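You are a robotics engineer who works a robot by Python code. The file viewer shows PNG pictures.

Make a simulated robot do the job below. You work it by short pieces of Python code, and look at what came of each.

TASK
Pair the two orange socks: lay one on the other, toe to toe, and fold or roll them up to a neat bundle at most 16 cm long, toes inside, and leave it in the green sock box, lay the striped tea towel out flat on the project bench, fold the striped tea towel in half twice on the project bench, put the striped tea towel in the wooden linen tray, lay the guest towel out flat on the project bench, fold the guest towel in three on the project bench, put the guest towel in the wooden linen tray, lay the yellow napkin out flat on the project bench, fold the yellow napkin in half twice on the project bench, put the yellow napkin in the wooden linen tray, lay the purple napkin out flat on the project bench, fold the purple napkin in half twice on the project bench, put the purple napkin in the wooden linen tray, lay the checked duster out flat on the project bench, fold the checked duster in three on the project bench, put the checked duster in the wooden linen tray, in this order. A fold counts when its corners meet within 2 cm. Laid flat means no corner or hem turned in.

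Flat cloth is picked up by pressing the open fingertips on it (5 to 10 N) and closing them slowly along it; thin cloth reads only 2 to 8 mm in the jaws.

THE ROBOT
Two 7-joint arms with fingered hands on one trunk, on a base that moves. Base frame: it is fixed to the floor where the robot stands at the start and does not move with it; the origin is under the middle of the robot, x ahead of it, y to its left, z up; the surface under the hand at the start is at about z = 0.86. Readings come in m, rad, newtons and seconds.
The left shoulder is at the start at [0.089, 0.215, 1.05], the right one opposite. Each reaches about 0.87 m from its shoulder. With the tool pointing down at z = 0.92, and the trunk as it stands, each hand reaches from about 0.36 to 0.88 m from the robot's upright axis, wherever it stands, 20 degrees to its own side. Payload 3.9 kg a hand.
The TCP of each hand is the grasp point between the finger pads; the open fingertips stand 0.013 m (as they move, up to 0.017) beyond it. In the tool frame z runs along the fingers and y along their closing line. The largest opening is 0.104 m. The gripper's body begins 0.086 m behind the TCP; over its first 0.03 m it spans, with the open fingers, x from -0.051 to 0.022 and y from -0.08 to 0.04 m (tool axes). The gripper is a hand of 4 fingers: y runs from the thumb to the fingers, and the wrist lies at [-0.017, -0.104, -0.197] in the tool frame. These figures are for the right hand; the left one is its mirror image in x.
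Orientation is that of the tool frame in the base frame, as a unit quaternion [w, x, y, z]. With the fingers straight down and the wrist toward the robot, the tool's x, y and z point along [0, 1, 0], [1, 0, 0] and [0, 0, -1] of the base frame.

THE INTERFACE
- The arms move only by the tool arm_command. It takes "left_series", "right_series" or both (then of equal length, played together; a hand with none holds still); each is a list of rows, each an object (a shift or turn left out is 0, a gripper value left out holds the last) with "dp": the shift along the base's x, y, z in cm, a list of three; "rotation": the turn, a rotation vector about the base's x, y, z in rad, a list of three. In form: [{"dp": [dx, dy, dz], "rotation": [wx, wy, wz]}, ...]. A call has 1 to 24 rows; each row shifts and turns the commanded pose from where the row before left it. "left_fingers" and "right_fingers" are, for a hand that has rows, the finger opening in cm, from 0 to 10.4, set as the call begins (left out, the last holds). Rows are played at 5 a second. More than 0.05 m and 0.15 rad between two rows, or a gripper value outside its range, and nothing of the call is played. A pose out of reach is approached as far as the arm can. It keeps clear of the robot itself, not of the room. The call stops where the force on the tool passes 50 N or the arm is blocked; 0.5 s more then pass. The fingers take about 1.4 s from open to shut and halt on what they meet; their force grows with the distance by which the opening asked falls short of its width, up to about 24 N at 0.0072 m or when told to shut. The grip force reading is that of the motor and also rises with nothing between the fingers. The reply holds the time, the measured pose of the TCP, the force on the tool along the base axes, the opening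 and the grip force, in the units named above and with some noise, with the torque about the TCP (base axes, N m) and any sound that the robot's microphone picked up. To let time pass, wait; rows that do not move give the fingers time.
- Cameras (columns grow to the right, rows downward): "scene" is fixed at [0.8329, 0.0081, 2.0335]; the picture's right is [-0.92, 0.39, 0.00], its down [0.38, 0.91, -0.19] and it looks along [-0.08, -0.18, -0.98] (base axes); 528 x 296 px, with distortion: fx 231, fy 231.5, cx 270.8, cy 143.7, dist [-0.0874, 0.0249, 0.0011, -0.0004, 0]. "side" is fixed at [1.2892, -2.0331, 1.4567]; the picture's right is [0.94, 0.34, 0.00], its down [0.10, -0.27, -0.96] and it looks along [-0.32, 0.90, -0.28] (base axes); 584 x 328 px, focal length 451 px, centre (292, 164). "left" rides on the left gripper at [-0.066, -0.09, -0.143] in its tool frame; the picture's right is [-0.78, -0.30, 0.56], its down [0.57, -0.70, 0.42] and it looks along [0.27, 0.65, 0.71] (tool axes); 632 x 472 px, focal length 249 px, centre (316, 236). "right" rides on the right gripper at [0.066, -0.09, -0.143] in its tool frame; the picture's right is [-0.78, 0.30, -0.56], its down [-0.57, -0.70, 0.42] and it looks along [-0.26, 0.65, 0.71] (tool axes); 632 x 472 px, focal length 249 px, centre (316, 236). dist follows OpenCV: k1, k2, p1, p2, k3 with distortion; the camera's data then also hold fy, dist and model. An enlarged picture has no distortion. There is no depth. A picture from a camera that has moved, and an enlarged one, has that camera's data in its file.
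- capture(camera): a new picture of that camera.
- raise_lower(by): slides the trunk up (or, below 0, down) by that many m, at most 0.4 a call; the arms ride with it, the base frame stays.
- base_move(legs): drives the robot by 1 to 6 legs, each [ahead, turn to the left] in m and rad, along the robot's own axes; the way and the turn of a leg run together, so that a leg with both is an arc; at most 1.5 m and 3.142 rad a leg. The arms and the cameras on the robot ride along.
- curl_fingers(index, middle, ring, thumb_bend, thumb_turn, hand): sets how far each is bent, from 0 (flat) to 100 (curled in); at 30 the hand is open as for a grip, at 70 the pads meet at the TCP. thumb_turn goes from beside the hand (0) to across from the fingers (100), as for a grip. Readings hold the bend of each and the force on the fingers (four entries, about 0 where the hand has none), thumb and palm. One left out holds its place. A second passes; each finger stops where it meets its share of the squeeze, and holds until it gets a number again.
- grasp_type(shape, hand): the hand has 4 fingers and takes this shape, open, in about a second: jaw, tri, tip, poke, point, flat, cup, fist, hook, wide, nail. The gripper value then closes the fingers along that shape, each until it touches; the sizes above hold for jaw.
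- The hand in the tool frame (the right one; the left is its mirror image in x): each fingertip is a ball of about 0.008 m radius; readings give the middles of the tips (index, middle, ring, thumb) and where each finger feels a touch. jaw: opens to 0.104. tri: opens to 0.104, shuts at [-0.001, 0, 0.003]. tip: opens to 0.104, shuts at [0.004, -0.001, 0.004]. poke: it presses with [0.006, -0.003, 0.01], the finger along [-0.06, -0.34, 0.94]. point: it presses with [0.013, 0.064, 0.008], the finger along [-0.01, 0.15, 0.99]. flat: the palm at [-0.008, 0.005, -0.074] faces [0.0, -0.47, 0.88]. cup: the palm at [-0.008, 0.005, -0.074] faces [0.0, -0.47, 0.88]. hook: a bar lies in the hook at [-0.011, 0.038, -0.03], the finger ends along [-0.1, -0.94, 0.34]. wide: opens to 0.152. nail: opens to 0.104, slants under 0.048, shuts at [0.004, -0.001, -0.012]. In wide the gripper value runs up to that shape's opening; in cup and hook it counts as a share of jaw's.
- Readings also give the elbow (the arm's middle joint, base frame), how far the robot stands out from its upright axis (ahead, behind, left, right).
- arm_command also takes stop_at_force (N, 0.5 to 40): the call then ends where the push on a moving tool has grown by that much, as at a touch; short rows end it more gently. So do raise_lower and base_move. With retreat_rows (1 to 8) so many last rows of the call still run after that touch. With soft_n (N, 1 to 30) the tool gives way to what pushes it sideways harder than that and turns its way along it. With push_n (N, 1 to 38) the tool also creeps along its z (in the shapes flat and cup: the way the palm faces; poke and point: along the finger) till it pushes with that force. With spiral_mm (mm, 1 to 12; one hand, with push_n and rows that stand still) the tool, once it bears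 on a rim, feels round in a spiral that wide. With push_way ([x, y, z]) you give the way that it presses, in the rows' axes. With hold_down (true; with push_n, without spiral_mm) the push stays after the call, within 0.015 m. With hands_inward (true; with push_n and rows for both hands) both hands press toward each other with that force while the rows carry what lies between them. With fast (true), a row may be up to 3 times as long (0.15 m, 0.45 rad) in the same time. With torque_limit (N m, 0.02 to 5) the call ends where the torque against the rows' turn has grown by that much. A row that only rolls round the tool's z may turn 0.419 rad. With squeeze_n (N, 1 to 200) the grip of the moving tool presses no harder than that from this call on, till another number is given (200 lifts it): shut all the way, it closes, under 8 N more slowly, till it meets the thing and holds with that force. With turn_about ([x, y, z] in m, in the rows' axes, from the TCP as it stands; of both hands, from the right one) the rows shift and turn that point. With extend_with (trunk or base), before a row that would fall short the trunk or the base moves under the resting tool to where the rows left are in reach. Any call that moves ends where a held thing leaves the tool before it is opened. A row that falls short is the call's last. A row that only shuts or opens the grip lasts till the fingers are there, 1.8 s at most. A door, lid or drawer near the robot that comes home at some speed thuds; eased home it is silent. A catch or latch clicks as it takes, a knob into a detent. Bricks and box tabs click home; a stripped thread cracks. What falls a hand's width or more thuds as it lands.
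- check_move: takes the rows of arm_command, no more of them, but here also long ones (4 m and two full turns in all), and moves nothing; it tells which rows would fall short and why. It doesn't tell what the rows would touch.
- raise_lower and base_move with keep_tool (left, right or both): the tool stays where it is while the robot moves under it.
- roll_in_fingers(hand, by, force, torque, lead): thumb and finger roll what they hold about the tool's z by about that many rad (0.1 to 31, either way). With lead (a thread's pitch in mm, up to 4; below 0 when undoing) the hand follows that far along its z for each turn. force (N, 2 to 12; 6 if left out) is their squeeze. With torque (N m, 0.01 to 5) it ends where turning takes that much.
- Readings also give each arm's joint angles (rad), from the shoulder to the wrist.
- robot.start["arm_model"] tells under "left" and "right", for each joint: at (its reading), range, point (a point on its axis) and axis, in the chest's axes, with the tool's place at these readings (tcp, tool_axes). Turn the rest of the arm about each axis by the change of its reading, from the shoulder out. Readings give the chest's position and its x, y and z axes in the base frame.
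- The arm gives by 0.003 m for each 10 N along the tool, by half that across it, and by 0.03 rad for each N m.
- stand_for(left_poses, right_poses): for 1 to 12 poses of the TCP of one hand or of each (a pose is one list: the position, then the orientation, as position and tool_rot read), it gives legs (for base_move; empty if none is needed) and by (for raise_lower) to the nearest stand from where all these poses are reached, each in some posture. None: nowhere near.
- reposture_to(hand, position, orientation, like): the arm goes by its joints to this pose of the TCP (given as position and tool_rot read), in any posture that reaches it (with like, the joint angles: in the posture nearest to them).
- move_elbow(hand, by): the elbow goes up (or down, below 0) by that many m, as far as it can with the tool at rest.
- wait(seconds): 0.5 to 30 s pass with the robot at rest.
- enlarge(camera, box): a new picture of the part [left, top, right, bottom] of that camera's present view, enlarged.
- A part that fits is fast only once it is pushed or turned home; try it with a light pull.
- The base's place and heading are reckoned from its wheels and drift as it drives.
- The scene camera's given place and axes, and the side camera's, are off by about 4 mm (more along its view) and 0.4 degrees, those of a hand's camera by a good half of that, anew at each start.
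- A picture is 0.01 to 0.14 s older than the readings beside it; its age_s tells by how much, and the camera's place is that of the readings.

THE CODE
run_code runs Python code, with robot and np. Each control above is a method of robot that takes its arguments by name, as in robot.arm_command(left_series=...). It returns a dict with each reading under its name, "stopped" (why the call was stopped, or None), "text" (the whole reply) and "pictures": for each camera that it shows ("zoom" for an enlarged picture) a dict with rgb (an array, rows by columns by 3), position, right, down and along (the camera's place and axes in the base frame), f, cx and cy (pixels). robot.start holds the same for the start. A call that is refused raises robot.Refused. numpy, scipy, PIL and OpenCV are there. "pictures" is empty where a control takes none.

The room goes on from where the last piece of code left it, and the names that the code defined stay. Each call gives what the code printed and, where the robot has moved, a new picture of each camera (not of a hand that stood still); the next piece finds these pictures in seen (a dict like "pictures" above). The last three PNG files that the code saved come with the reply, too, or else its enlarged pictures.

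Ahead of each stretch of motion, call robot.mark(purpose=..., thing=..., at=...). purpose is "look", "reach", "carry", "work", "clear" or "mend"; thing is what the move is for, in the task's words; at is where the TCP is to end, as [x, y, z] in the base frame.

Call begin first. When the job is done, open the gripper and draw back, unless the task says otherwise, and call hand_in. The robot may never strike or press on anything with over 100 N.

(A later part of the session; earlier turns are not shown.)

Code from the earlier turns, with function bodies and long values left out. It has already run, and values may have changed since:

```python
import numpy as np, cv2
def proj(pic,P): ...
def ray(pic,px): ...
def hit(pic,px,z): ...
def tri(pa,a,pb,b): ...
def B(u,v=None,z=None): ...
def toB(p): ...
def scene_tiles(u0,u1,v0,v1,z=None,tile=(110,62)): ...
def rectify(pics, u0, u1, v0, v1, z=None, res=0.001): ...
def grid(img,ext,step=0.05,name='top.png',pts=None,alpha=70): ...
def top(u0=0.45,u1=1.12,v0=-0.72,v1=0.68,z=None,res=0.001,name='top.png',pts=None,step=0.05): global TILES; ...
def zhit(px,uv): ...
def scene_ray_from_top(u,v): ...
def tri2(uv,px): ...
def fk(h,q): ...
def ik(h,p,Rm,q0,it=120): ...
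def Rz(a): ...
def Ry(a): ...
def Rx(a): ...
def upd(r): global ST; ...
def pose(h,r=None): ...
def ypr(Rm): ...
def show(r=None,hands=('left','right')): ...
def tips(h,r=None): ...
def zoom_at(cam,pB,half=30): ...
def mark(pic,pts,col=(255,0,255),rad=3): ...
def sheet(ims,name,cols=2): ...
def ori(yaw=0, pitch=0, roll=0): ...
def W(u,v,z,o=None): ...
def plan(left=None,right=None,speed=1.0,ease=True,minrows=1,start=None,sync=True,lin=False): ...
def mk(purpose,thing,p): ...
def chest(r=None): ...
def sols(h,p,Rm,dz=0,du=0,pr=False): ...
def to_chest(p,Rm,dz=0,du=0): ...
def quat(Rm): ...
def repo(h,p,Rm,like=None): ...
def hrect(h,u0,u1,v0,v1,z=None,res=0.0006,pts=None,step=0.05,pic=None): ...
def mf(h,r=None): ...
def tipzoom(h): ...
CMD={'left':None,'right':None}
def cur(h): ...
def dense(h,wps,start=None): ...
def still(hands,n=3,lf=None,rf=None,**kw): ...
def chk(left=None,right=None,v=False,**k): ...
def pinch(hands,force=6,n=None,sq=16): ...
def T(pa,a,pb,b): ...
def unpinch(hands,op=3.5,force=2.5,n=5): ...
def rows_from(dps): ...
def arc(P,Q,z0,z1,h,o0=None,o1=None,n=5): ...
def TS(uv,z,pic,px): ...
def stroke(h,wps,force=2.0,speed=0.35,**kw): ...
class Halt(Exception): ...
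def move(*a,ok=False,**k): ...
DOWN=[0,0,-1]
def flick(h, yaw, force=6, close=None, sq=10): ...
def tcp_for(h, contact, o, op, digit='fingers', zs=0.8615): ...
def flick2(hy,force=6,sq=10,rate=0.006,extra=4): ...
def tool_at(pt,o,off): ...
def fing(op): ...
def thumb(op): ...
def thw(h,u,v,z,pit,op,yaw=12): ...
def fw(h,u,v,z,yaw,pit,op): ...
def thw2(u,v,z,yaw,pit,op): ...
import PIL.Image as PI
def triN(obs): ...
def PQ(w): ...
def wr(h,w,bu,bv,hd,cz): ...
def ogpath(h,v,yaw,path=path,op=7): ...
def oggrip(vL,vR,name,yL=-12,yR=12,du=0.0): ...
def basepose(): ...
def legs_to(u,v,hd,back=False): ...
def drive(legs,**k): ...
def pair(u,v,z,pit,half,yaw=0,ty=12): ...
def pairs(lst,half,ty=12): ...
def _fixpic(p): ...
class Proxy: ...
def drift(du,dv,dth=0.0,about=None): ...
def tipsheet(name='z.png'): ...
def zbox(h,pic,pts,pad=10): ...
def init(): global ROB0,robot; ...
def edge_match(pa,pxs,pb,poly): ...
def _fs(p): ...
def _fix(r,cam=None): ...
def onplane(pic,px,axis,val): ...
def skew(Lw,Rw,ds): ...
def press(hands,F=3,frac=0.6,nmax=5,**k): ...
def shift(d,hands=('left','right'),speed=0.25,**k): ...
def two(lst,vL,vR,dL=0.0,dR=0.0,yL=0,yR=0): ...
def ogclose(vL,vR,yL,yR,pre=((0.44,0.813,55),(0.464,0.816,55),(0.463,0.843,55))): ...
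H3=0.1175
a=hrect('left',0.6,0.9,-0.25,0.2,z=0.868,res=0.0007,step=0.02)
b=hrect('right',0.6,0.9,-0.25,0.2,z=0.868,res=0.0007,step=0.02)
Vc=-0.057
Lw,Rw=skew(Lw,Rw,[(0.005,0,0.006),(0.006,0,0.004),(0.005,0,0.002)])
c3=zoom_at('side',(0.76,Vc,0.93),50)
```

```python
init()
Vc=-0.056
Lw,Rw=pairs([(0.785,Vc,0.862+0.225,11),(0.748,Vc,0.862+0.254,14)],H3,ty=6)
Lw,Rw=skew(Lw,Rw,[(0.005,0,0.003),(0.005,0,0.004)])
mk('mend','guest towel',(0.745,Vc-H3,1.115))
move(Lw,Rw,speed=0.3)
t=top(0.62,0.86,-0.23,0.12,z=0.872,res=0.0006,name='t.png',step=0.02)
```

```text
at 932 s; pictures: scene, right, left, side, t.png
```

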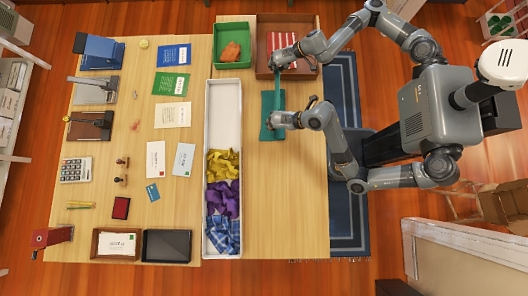

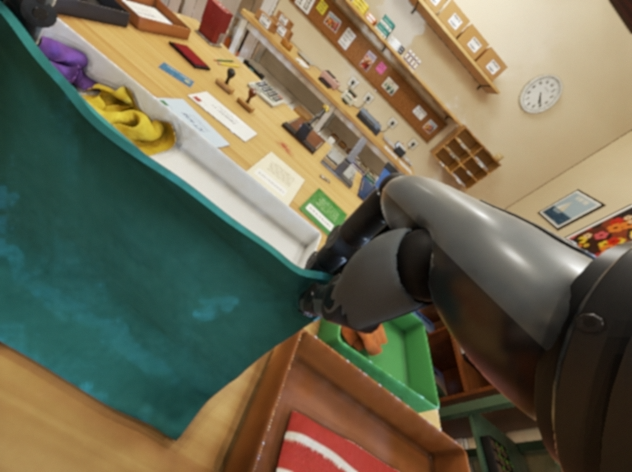

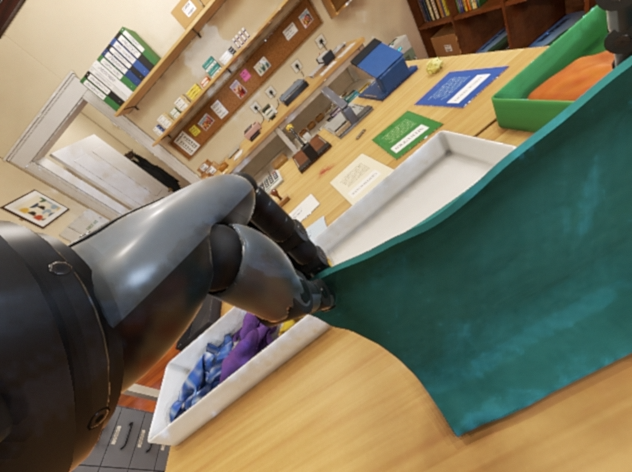

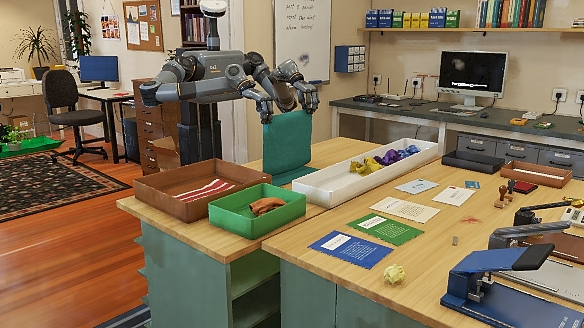

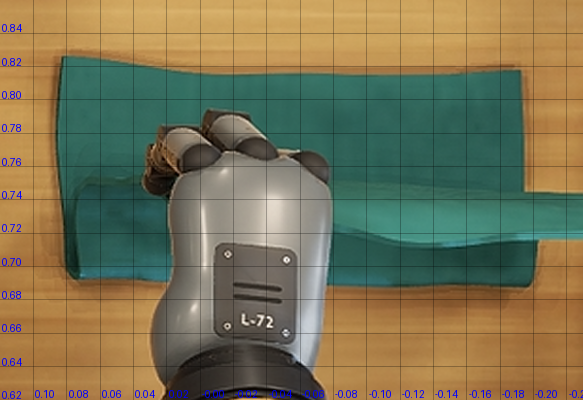

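```python
init()
def patch(u0,u1,v0,v1,z,res=0.0005):
    pic=zoom_at('scene',((u0+u1)/2,(v0+v1)/2,z),max(12,int(max(u1-u0,(v1-v0)*1.8)/2/0.005*1.25)+2))
    us=np.arange(u0,u1,res); vs=np.arange(v0,v1,res); U,V=np.meshgrid(us,vs,indexing='ij')
    P=np.stack([U,V,np.full_like(U,z)],-1).reshape(-1,3); RBm=np.stack([B(1,0,0)-B(0,0,0),B(0,1,0)-B(0,0,0),B(0,0,1)-B(0,0,0)],1); Pb=P@RBm.T+B(0,0,0)
    q=proj(pic,Pb)[0].reshape(len(us),len(vs),2).astype(np.float32)
    import cv2
    return us,vs,cv2.remap(pic['rgb'],q[...,0],q[...,1],cv2.INTER_LINEAR).astype(float)
teal=lambda a:(a[...,1]>a[...,0]+15)
def nearU(v,u0=0.62,u1=0.74,z=0.872,isc=None):
    us,vs,a=patch(u0,u1,v-0.003,v+0.003,z); m=(isc or teal)(a).mean(1)>0.5
    return round(float(us[np.argmax(m)]),4) if m.any() else None
def goto(x,h,pit,sk=(0.005,0,0.004),speed=0.3):
    Lw,Rw=pairs([(x,Vc,0.862+h,pit)],H3,ty=6); Lw,Rw=skew(Lw,Rw,[sk]); move(Lw,Rw,speed=speed)
print(nearU(0.068),nearU(-0.175))
goto(0.695,0.283,17)
print(nearU(0.068),nearU(-0.175))
goto(0.75,0.252,14)
print(nearU(0.068),nearU(-0.175))
t=top(0.62,0.86,-0.23,0.12,z=0.872,res=0.0006,name='t.png',step=0.02)
```

```text
0.693 0.6895
0.6745 0.6295
0.669 0.6735
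at 938 s; pictures: scene, right, side, t.png
```

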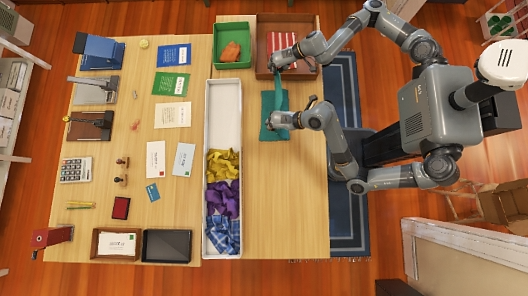

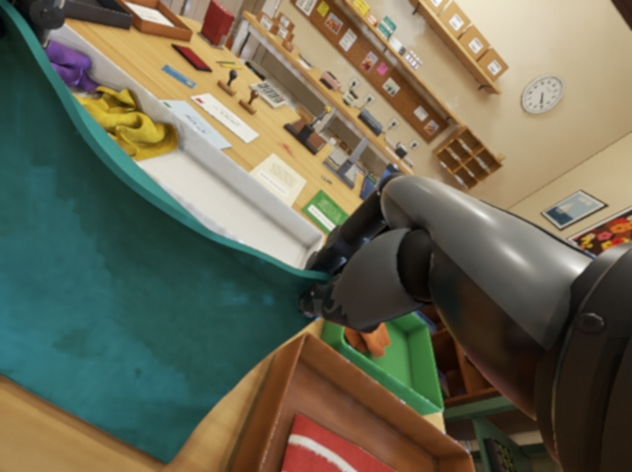

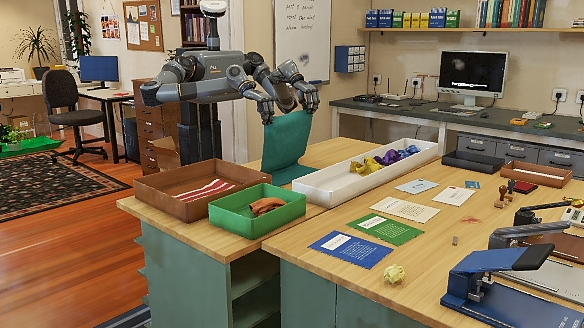

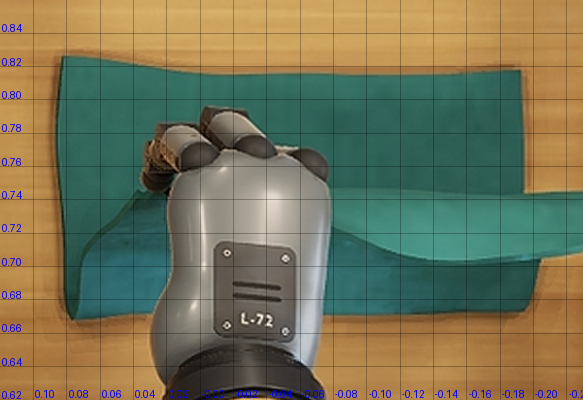

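```python
init()
mk('work','guest towel',(0.69,Vc-H3,0.89))
goto(0.785,0.222,11,(0.006,0,0.005)); print(nearU(0.068),nearU(-0.175))
goto(0.818,0.186,8,(0.006,0,0.004)); print(nearU(0.068),nearU(-0.175))
t=top(0.62,0.86,-0.23,0.12,z=0.872,res=0.0006,name='t.png',step=0.02)
c3=zoom_at('side',(0.76,Vc,0.93),50)
sheet([PI.open('t.png'),PI.fromarray(c3['rgb'])],'z.png')
```

```text
0.6885 0.6905
0.69 0.6905
at 943 s; pictures: scene, right, left, side, t.png, z.png
```

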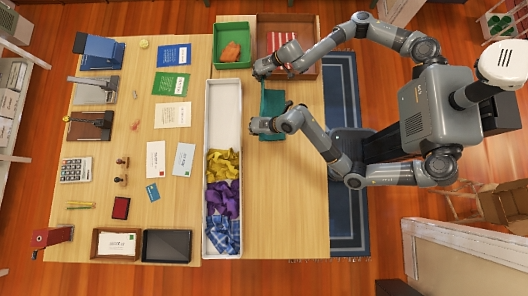

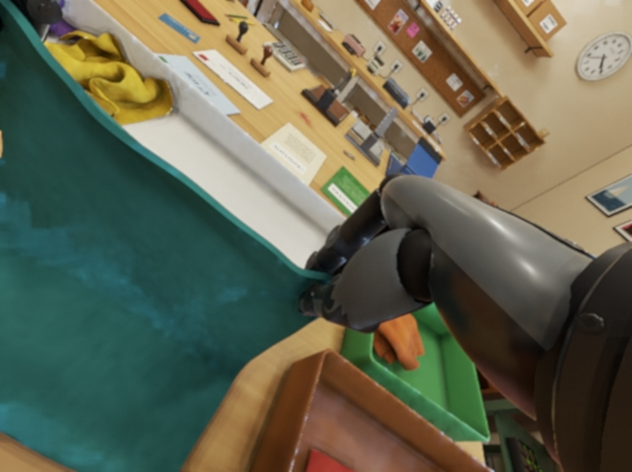

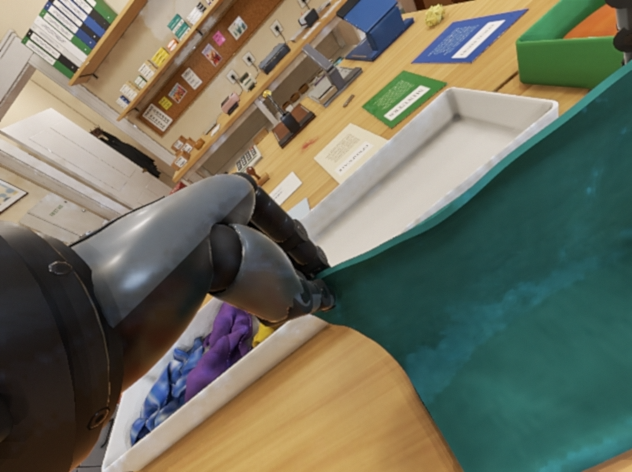

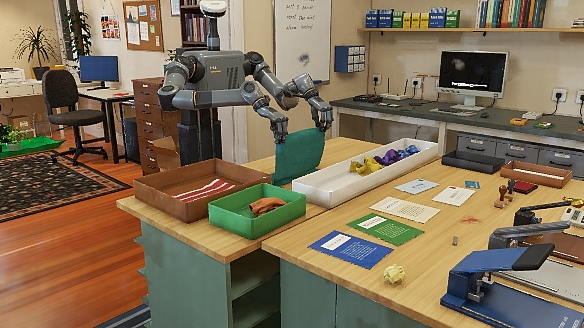

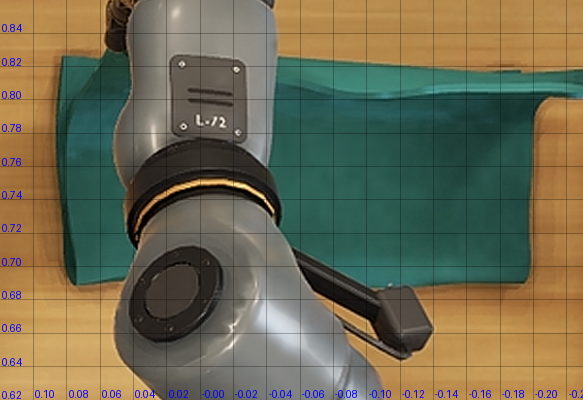

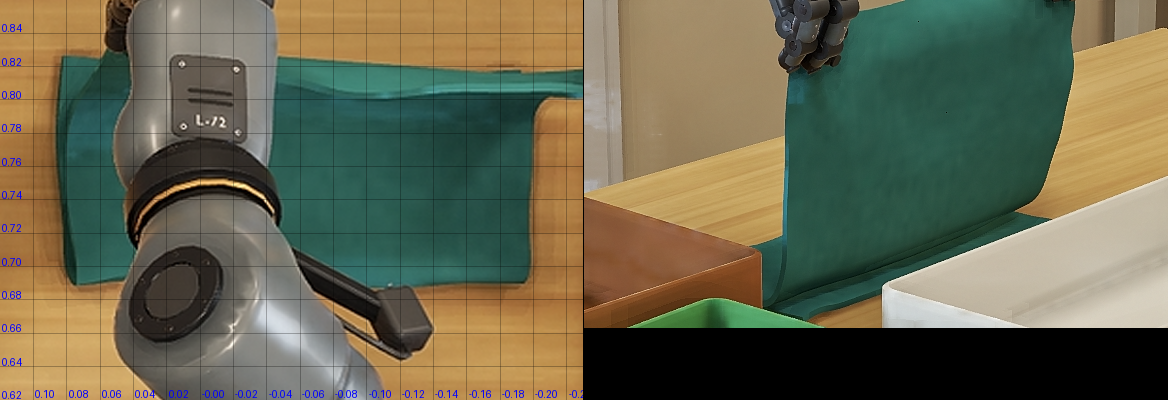

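```python
init()
Lw,Rw=pairs([(0.822,Vc,1.02,8),(0.812,Vc,1.0,10),(0.775,Vc,0.990,18),(0.745,Vc,0.97,27)],H3,ty=6); Lw,Rw=skew(Lw,Rw,[(0.004,0,0.002),(0.003,0,0.002),(0.002,0,0.001),(0.002,0,0.001)])
move(Lw,Rw,speed=0.3)
show()
t=top(0.62,0.88,-0.23,0.12,z=0.872,res=0.0006,name='t.png',step=0.02)
c3=zoom_at('side',(0.78,Vc,0.90),38)
sheet([PI.open('t.png'),PI.fromarray(c3['rgb'])],'z.png')
```

```text
t 948.9 stopped None
 left  p [0.7466 0.0599 0.9718] ypr [ -6.5 -26.7   0.5] F [-0.2 -1.2  0.3] open 0.0003 gf 18.0 ff [0.0, 0.0, 0.0, 0.1, 0.0, 0.1] elb [0.32 0.32 1.02]
 right p [ 0.7434 -0.1741  0.9714] ypr [  5.8 -26.8   0.1] F [ 0.2 -0.1  0.1] open 0.0 gf 17.8 ff [0.0, 0.1, 0.0, 0.0, 0.0, 0.1] elb [ 0.26 -0.38  1.1 ]
at 949 s; pictures: scene, right, left, side, t.png, z.png
```

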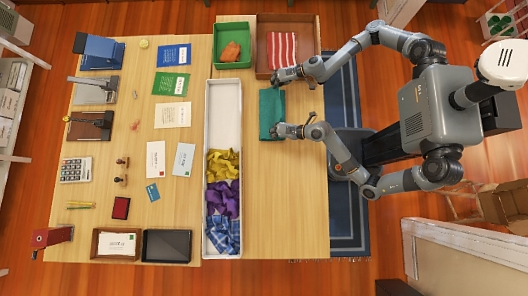

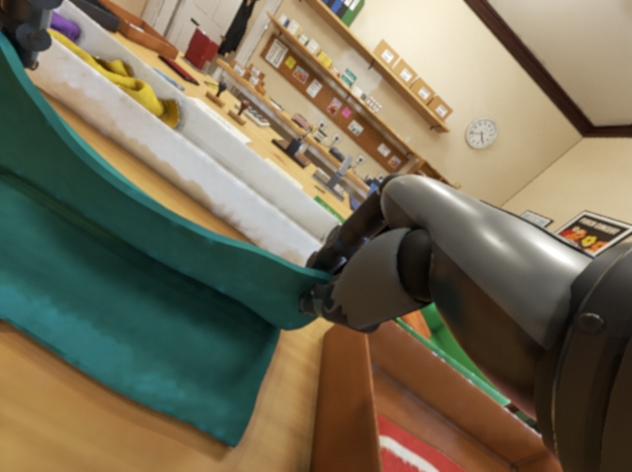

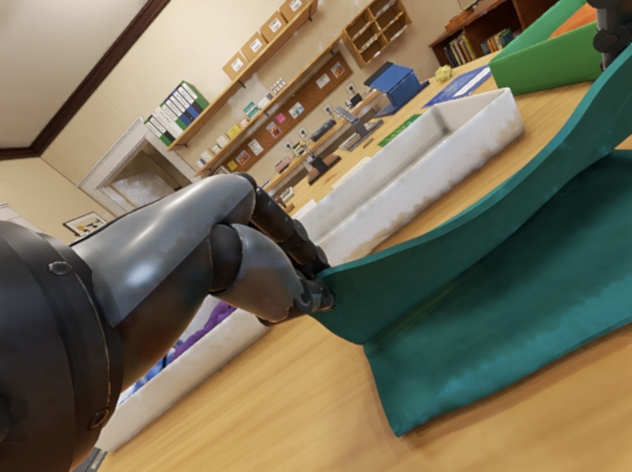

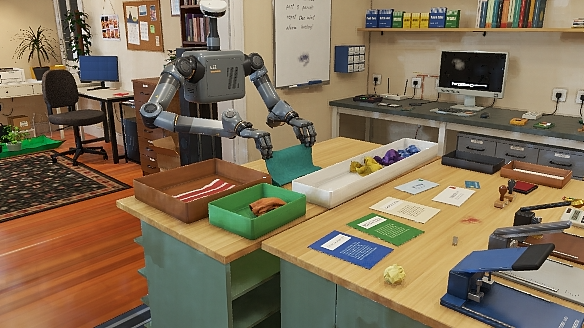

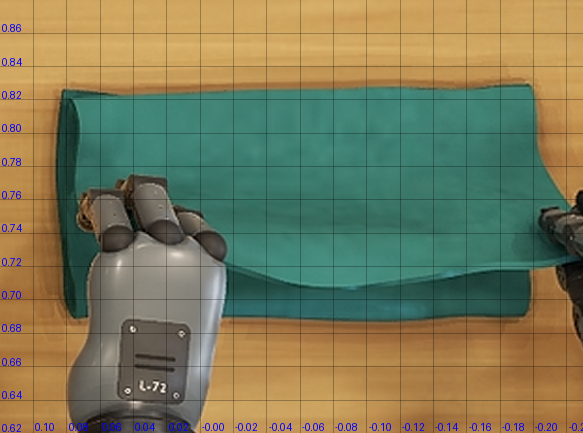

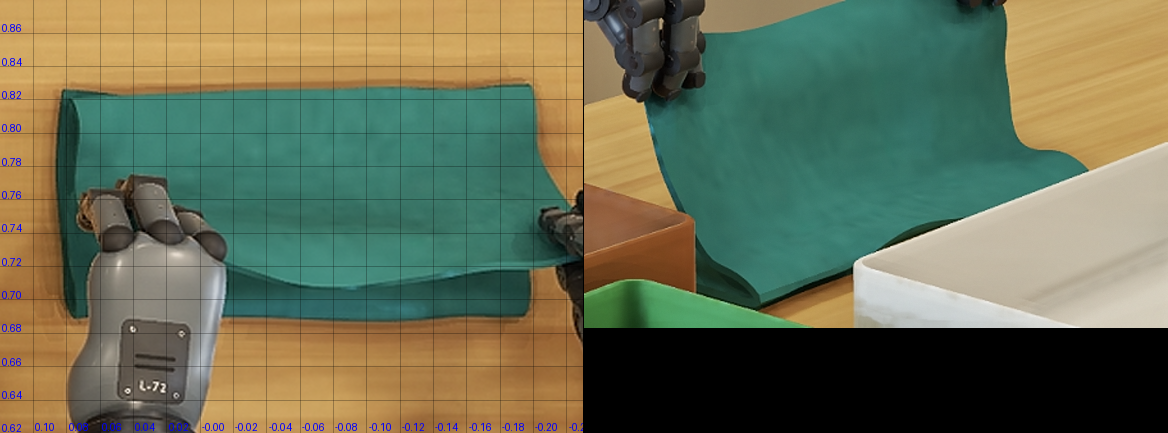

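```python
init()
Lw,Rw=pairs([(0.718,Vc,0.945,34),(0.705,Vc,0.92,39),(0.703,Vc,0.906,42)],H3,ty=6); Lw,Rw=skew(Lw,Rw,[(0.002,0,0),(0.001,0,0),(0.0,0,0)])
chk(Lw,Rw); move(Lw,Rw,speed=0.3)
show()
mk('clear','guest towel',(0.66,Vc-H3,0.95))
Lw,Rw=pairs([(0.701,Vc,0.907,42)],H3,ty=6); move(Lw,Rw,lf=2.4,rf=2.4,minrows=3)
Lw,Rw=pairs([(0.675,Vc,0.906,40),(0.652,Vc,0.915,33),(0.65,Vc,0.95,15)],H3,ty=6); move(Lw,Rw,speed=0.4)
upd(robot.wait(seconds=1.0))
t=top(0.62,0.88,-0.23,0.12,z=0.872,res=0.0006,name='t.png',step=0.02)
c3=zoom_at('side',(0.76,Vc,0.88),35)
sheet([PI.open('t.png'),PI.fromarray(c3['rgb'])],'z.png')
```

```text
t 950.8 stopped None
 left  p [0.7042 0.0593 0.9056] ypr [ -6.5 -42.    0. ] F [-0.   0.5  0.7] open 0.0003 gf 17.8 ff [0.0, 0.0, 0.0, 0.0, 0.0, 0.1] elb [0.25 0.34 0.99]
 right p [ 0.7015 -0.1724  0.9047] ypr [  6.3 -42.3  -0.2] F [-0.4 -0.3 -0.4] open 0.0 gf 18.1 ff [0.0, 0.0, 0.0, 0.0, 0.0, 0.0] elb [ 0.16 -0.27  0.99]
at 955 s; pictures: scene, right, left, side, t.png, z.png
```

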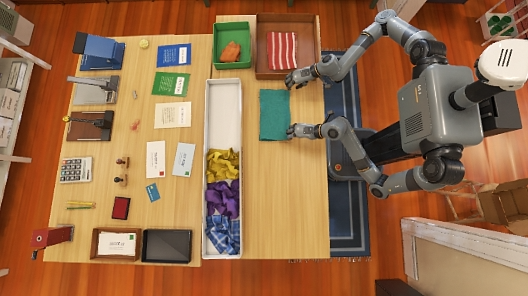

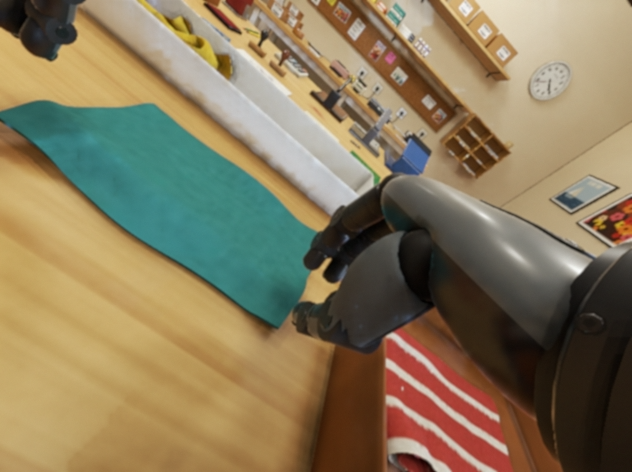

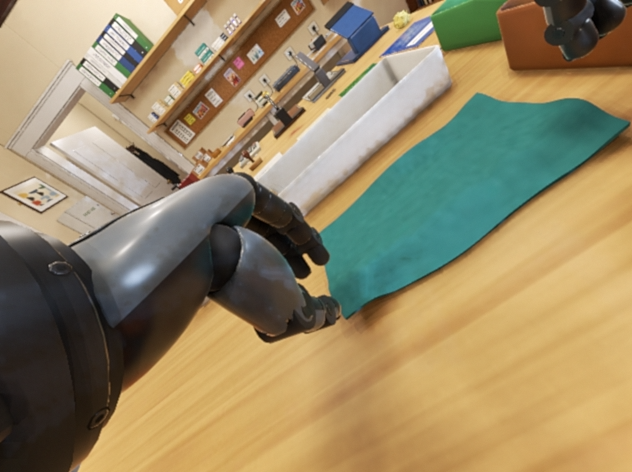

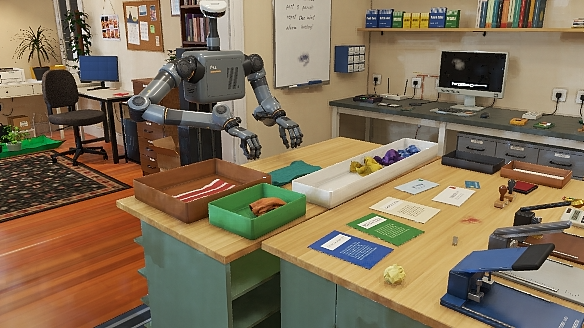

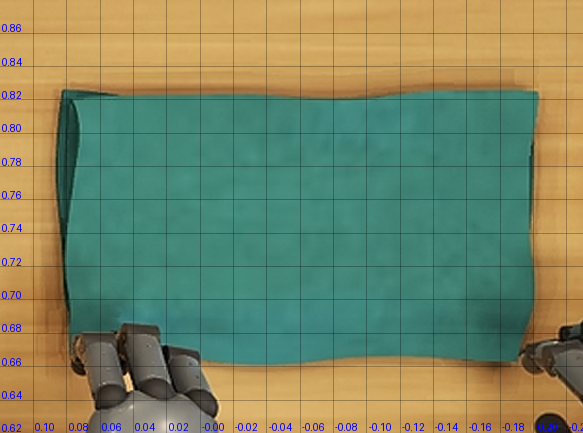

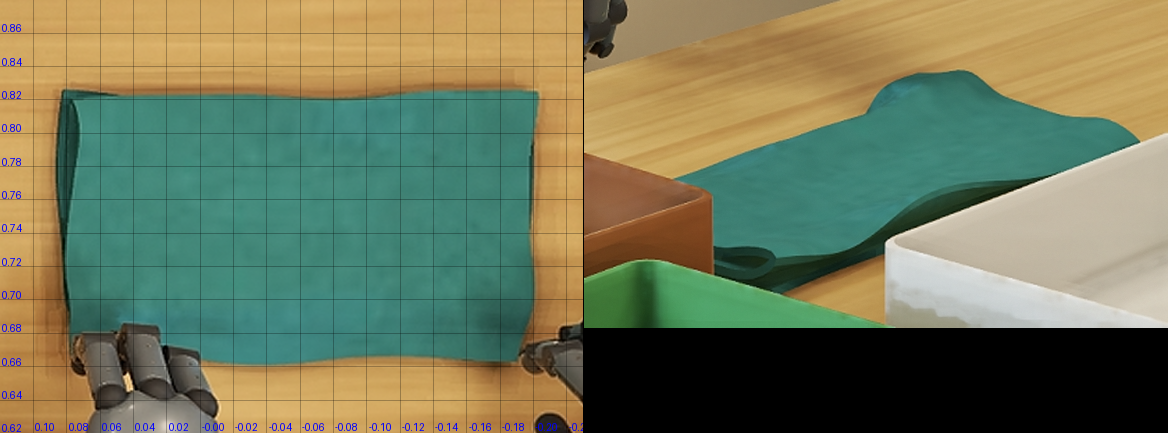

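```python
init()
c3=zoom_at('side',(0.80,-0.17,0.875),14); e=zoom_at('scene',(0.755,0.075,0.875),20)
b=robot.enlarge(camera='left',box=[460,70,631,190])['pictures']['zoom']; a=robot.enlarge(camera='right',box=[0,80,170,200])['pictures']['zoom']
sheet([PI.fromarray(x['rgb']) for x in (c3,e,b,a)],'z.png')
pl=robot.capture(camera='left')['pictures']['left']; pr=robot.capture(camera='right')['pictures']['right']
print(T(pl,(629,123),pr,(277,326)),T(pl,(345,319),pr,(1,119)))
```

```text
(array([ 0.661, -0.184,  0.877]), np.float64(0.0015)) (array([0.669, 0.08 , 0.877]), np.float64(0.0025))
at 955 s; pictures: z.png
```

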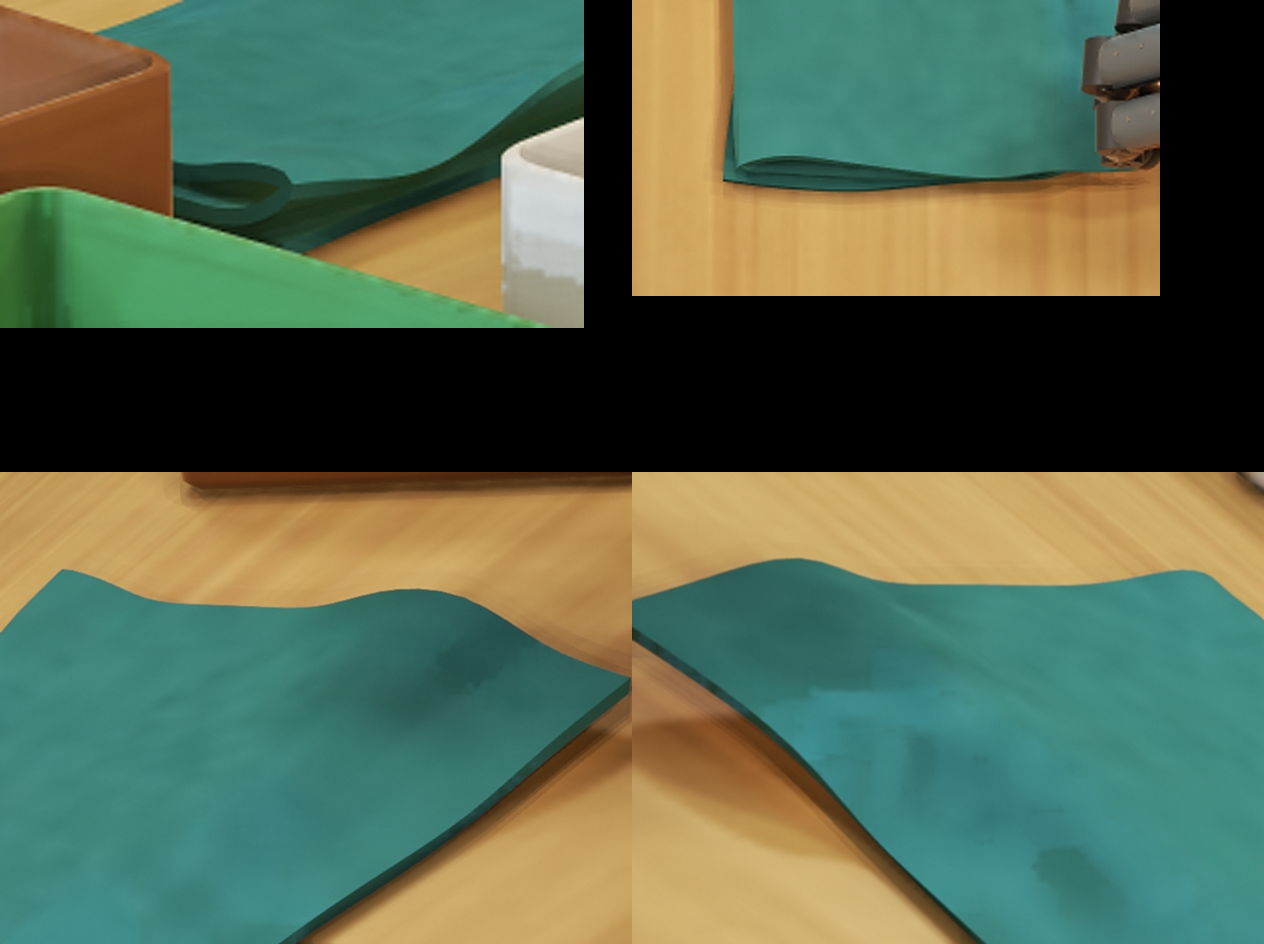

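```python
init()
print('R edge',[onplane(b,(x,y-472),1,-0.196).tolist() for x,y in ((66,569),(150,600),(300,607),(380,594),(420,589),(470,600),(550,645))])
print('L edge',[onplane(a,(x-632,y-472),1,0.078).tolist() for x,y in ((700,578),(760,563),(798,558),(880,581),(1060,585),(1150,575),(1195,570),(1215,578))])
print('R loop',[onplane(c3,q,1,-0.2).tolist() for q in ((290,183),(255,163),(245,225),(180,162))])
```

```text
R edge [[0.817, -0.196, 0.888], [0.786, -0.196, 0.878], [0.739, -0.196, 0.879], [0.718, -0.196, 0.884], [0.709, -0.196, 0.886], [0.699, -0.196, 0.884], [0.684, -0.196, 0.874]]
L edge [[0.678, 0.078, 0.889], [0.688, 0.078, 0.892], [0.695, 0.078, 0.893], [0.712, 0.078, 0.886], [0.761, 0.078, 0.88], [0.792, 0.078, 0.881], [0.81, 0.078, 0.882], [0.82, 0.078, 0.878]]
R loop [[0.825, -0.2, 0.885], [0.813, -0.2, 0.887], [0.809, -0.2, 0.871], [0.787, -0.2, 0.882]]
at 955 s; pictures: none, as the robot has not moved
```

```python
init()
CMD['left']=CMD['right']=None
def fpair(lst,vL,vR,pit=-8,op=5,y=6,dL=(0,0),dR=(0,0)):
    return [fw('left',u+dL[0],vL,z+dL[1],-y,pit,op) for u,z in lst],[fw('right',u+dR[0],vR,z+dR[1],y,pit,op) for u,z in lst]
Lw,Rw=fpair([(0.70,0.93),(0.717,0.906)],0.05,-0.166,dL=(-0.004,0.002))
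chk(Lw,Rw)
mk('work','guest towel',Rw[-1][0])
move(Lw,Rw,speed=0.5,lf=5,rf=5)
Lw,Rw=fpair([(0.715,0.896),(0.706,0.890),(0.697,0.883),(0.694,0.879)],0.05,-0.166,dL=(-0.003,0.001))
move(Lw,Rw,speed=0.12)
press(['left','right'],5,frac=0.5)
print(tips('left')[:3],tips('right')[:3])
t=top(0.62,0.88,-0.23,0.12,z=0.872,res=0.0006,name='t.png',step=0.02)
c3=zoom_at('side',(0.76,Vc,0.88),35)
sheet([PI.open('t.png'),PI.fromarray(c3['rgb'])],'z.png')
```

```text
press [([0.6582, 0.053, 0.8856], 3.1), ([0.6634, -0.169, 0.8858], 4.2)]
[[0.6888257  0.04038597 0.87752502]
 [0.69138354 0.06012813 0.87759256]
 [0.69277061 0.08150624 0.87984252]] [[ 0.6936369  -0.15604901  0.87775616]
 [ 0.69563244 -0.17685492  0.87688908]
 [ 0.69980407 -0.1970311   0.88137345]]
at 961 s; pictures: scene, right, left, side, t.png, z.png
```

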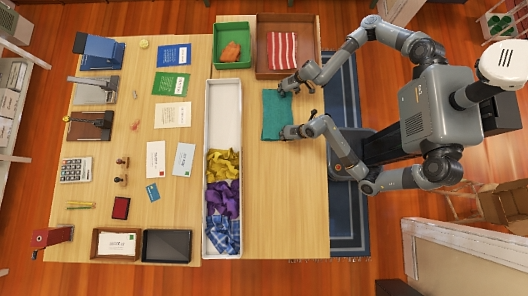

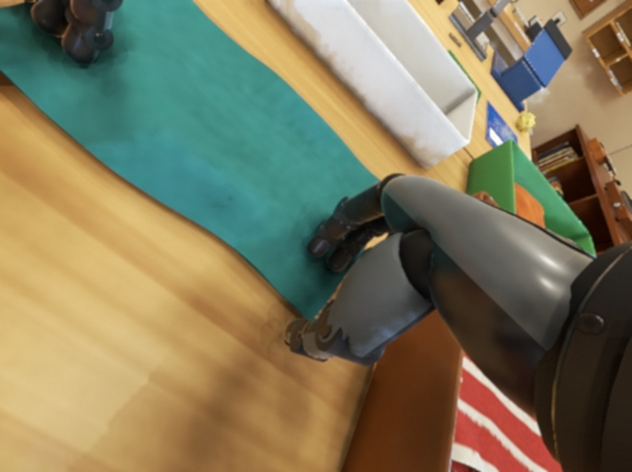

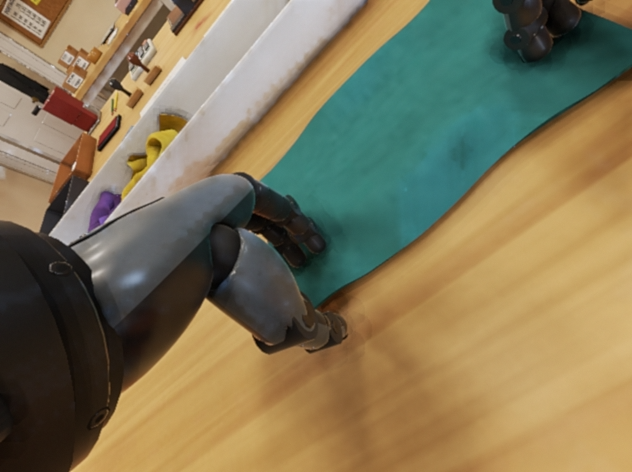

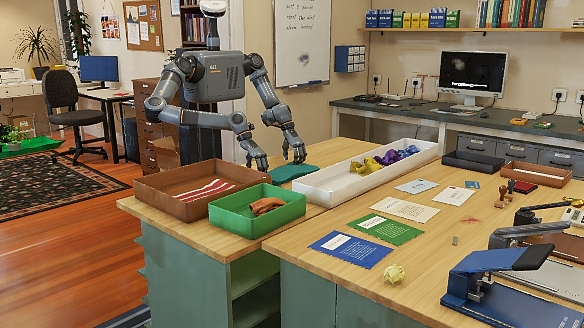

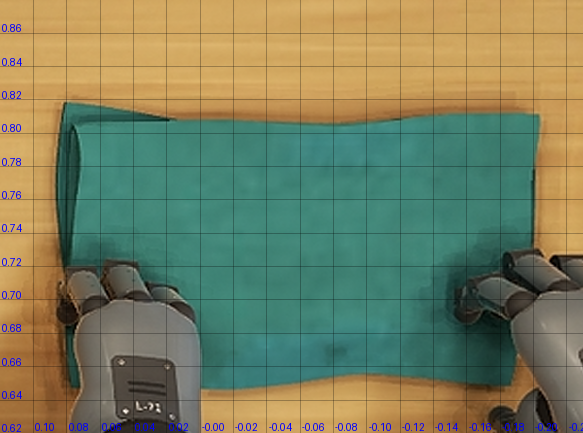

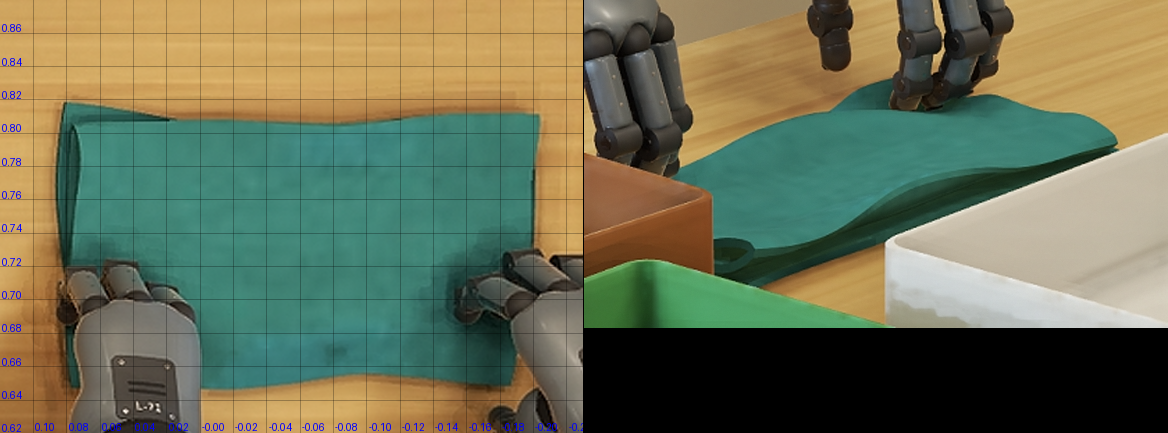

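```python
init()
CMD['left']=CMD['right']=None
Lw,Rw=fpair([(0.697,0.90),(0.74,0.912),(0.783,0.902)],0.05,-0.168,dR=(0.004,0.002))
move(Lw,Rw,speed=0.4)
t=top(0.62,0.88,-0.23,0.12,z=0.872,res=0.0006,name='t0.png',step=0.02)
Lw,Rw=fpair([(0.786,0.889),(0.798,0.886),(0.812,0.884),(0.817,0.880)],0.05,-0.168,dR=(0.004,0.001))
move(Lw,Rw,speed=0.12)
press(['left','right'],4,frac=0.5)
t=top(0.62,0.88,-0.23,0.12,z=0.872,res=0.0006,name='t.png',step=0.02)
c3=zoom_at('side',(0.76,Vc,0.88),35)
sheet([PI.open('t0.png'),PI.open('t.png'),PI.fromarray(c3['rgb'])],'z.png')
```

```text
press [([0.7814, 0.054, 0.8799], 3.4), ([0.7861, -0.172, 0.8781], 3.7)]
at 970 s; pictures: scene, right, left, side, t0.png, t.png, z.png
```

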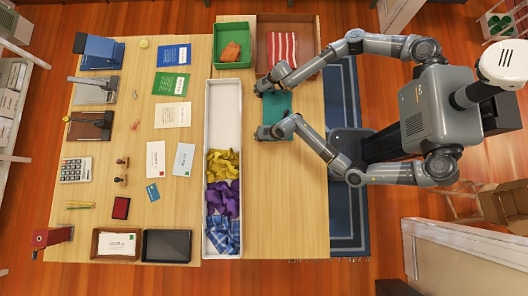

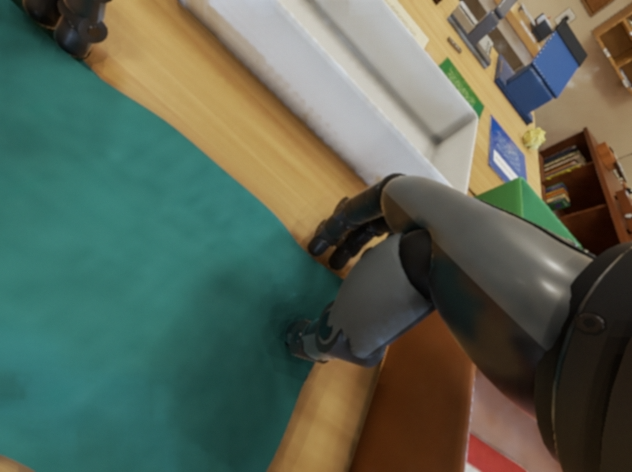

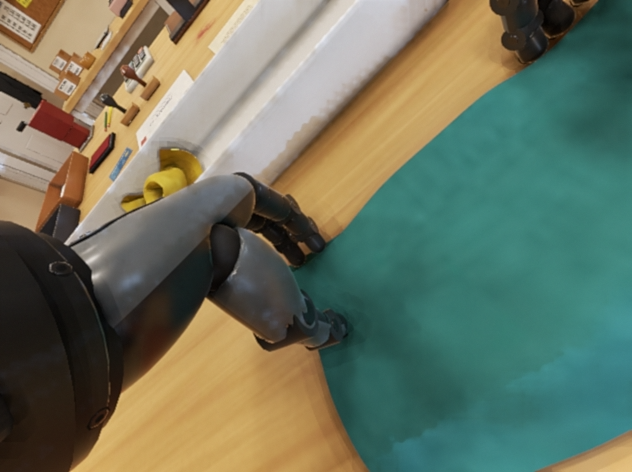

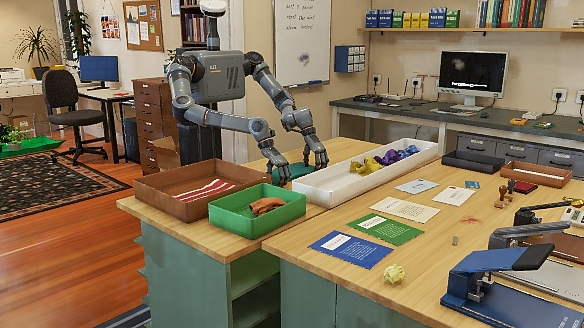

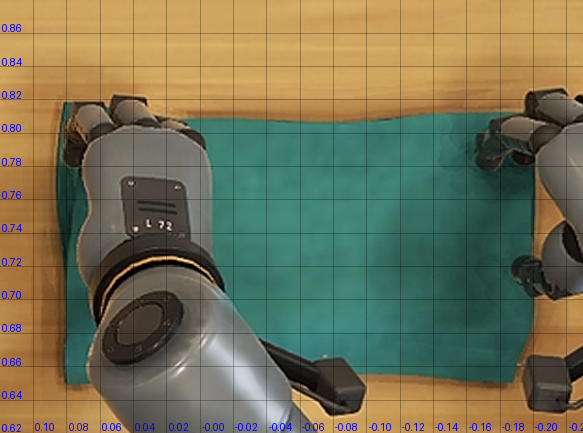

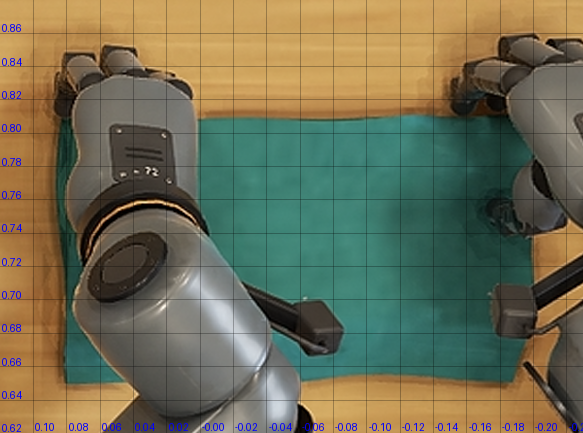

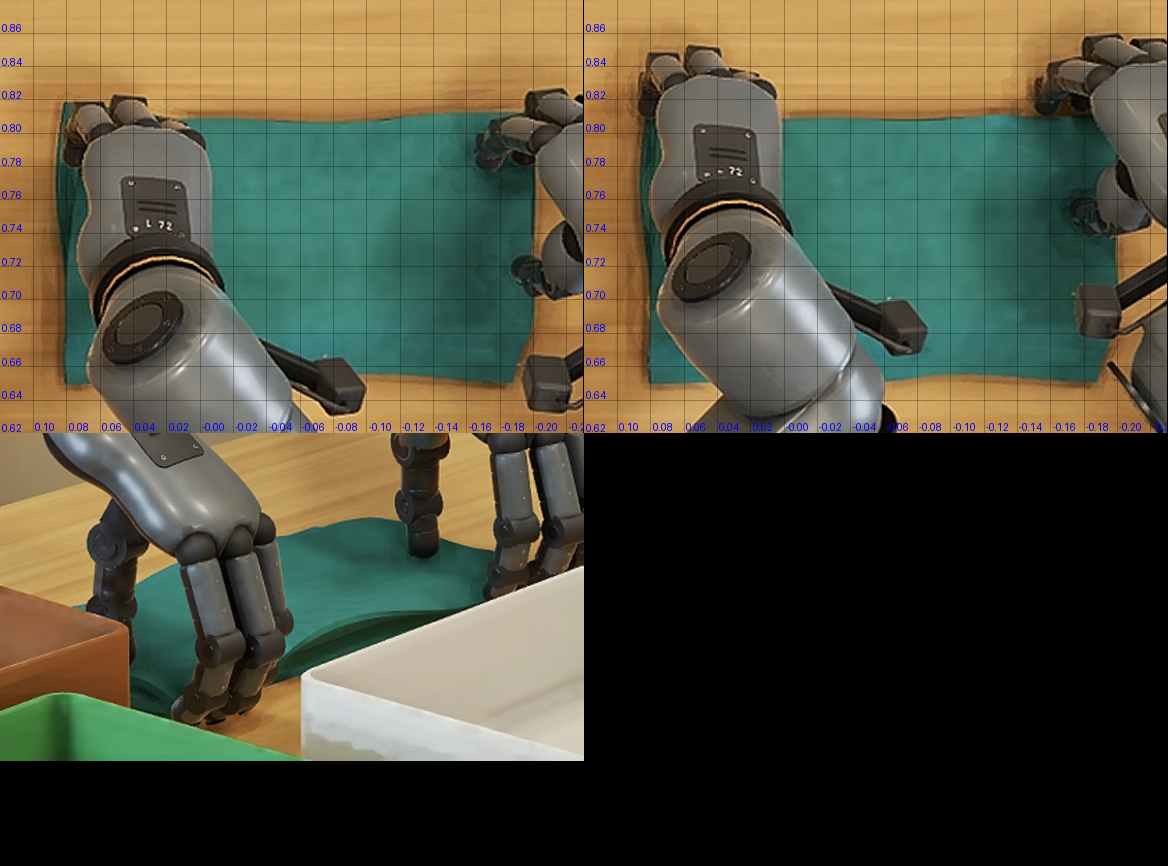

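```python
init()
CMD['left']=CMD['right']=None
Lw,Rw=two([(0.778,0.905,-6),(0.745,0.91,-3),(0.727,0.897,0),(0.727,0.884,0)],0.05,-0.165,yL=-6,yR=6)
mk('mend','guest towel',(0.53,-0.165,0.88))
move(Lw,Rw,speed=0.45)
press(['left','right'],3.5)
Lw,Rw=two([(0.531,0.88,0)],0.05,-0.165,yL=-6,yR=6); chk(Lw,Rw)
shift((-0.195,0,0),speed=0.4,push_n=3.5,push_way=DOWN)
show()
t=top(0.42,0.68,-0.23,0.12,z=0.872,res=0.0006,name='t.png',step=0.02)
p2=[(0.47,0.905,15),(0.425,0.89,36),(0.408,0.855,50),(0.412,0.822,54)]
chk(ogpath('left',0.058,-6,p2),ogpath('right',-0.167,6,p2))
```

```text
press [([0.7269, 0.0484, 0.8827], 2.3), ([0.7275, -0.1645, 0.8843], 3.1)]
t 975.8 stopped None
 left  p [0.5335 0.0498 0.883 ] ypr [-5.8  0.1  0.3] F [1.9 0.1 4.5] open 0.05 gf 0.0 ff [0.1, 0.1, 0.1, 0.0, 0.0, 0.0] elb [0.25 0.36 1.  ]
 right p [ 0.5332 -0.1644  0.883 ] ypr [ 6.2 -0.1 -0.2] F [ 1.6 -0.5  3.2] open 0.0508 gf 0.1 ff [0.0, 0.1, 0.0, 0.1, 0.0, 0.0] elb [ 0.18 -0.43  1.13]
at 976 s; pictures: scene, right, left, side, t.png
```

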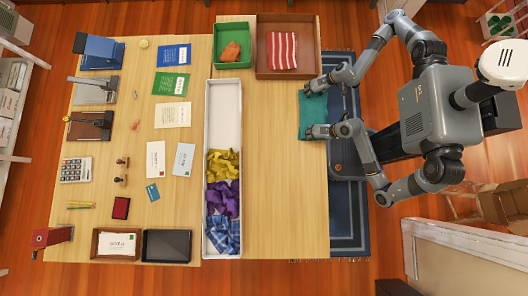

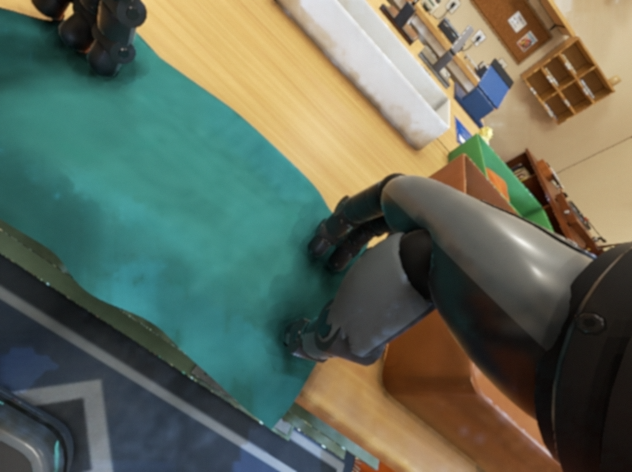

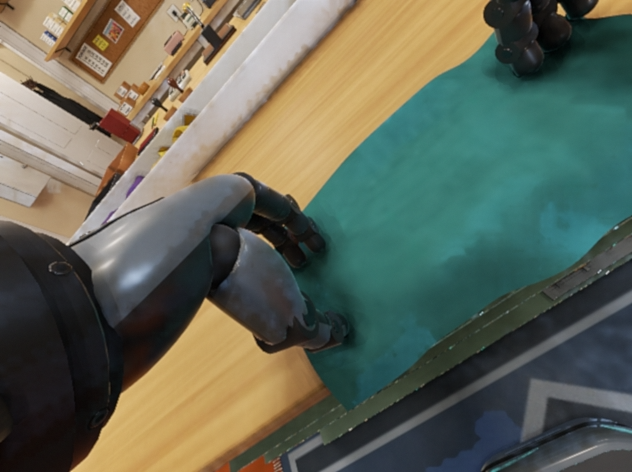

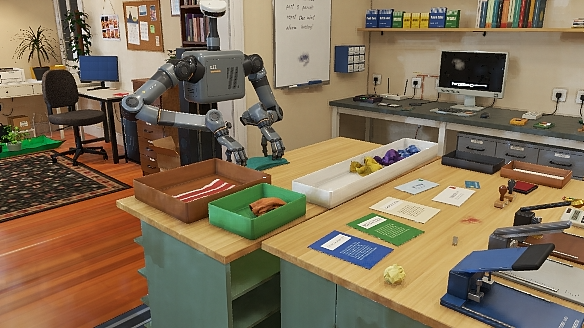

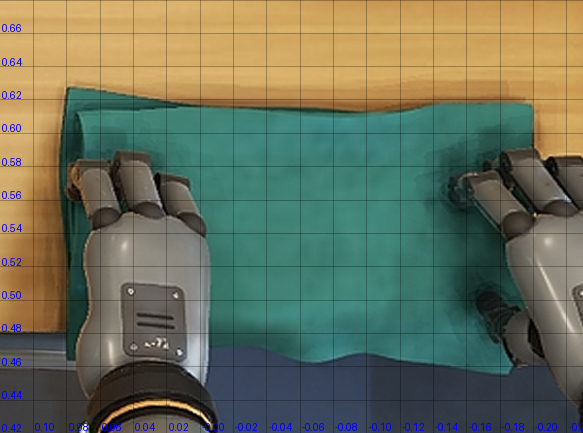

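```python
init()
CMD['left']=CMD['right']=None
p2=[(0.492,0.905,4),(0.455,0.908,22),(0.42,0.89,40),(0.408,0.86,50),(0.415,0.83,54)]
Lw,Rw=ogpath('left',0.056,-6,p2),ogpath('right',-0.165,6,p2); chk(Lw,Rw)
mk('reach','guest towel',(0.47,-0.165,0.885))
move(Lw[:1],Rw[:1],speed=0.5); move(Lw[1:],Rw[1:],speed=0.6,lf=7,rf=7)
show()
pl=robot.capture(camera='left')['pictures']['left']; pr=robot.capture(camera='right')['pictures']['right']
a=robot.enlarge(camera='right',box=[200,180,400,340])['pictures']['zoom']; b=robot.enlarge(camera='left',box=[232,180,432,340])['pictures']['zoom']
t=top(0.42,0.66,-0.25,0.15,z=0.87,res=0.0007,name='t.png',step=0.02)
sheet([PI.fromarray(b['rgb']),PI.fromarray(a['rgb']),PI.open('t.png')],'z.png')
```

```text
t 981.0 stopped None
 left  p [0.4401 0.0544 0.8674] ypr [ -6.4 -54.1   0.3] F [-0.1 -0.   0.2] open 0.0692 gf 0.0 ff [0.0, 0.0, 0.1, 0.1, 0.0, 0.1] elb [0.18 0.41 1.01]
 right p [ 0.4413 -0.1622  0.8662] ypr [  6.1 -54.1  -0.1] F [ 1.8  0.6 -1.1] open 0.0691 gf 0.0 ff [0.0, 0.0, 0.0, 0.0, 0.0, 0.1] elb [ 0.01 -0.37  1.1 ]
at 981 s; pictures: scene, right, left, side, t.png, z.png
```

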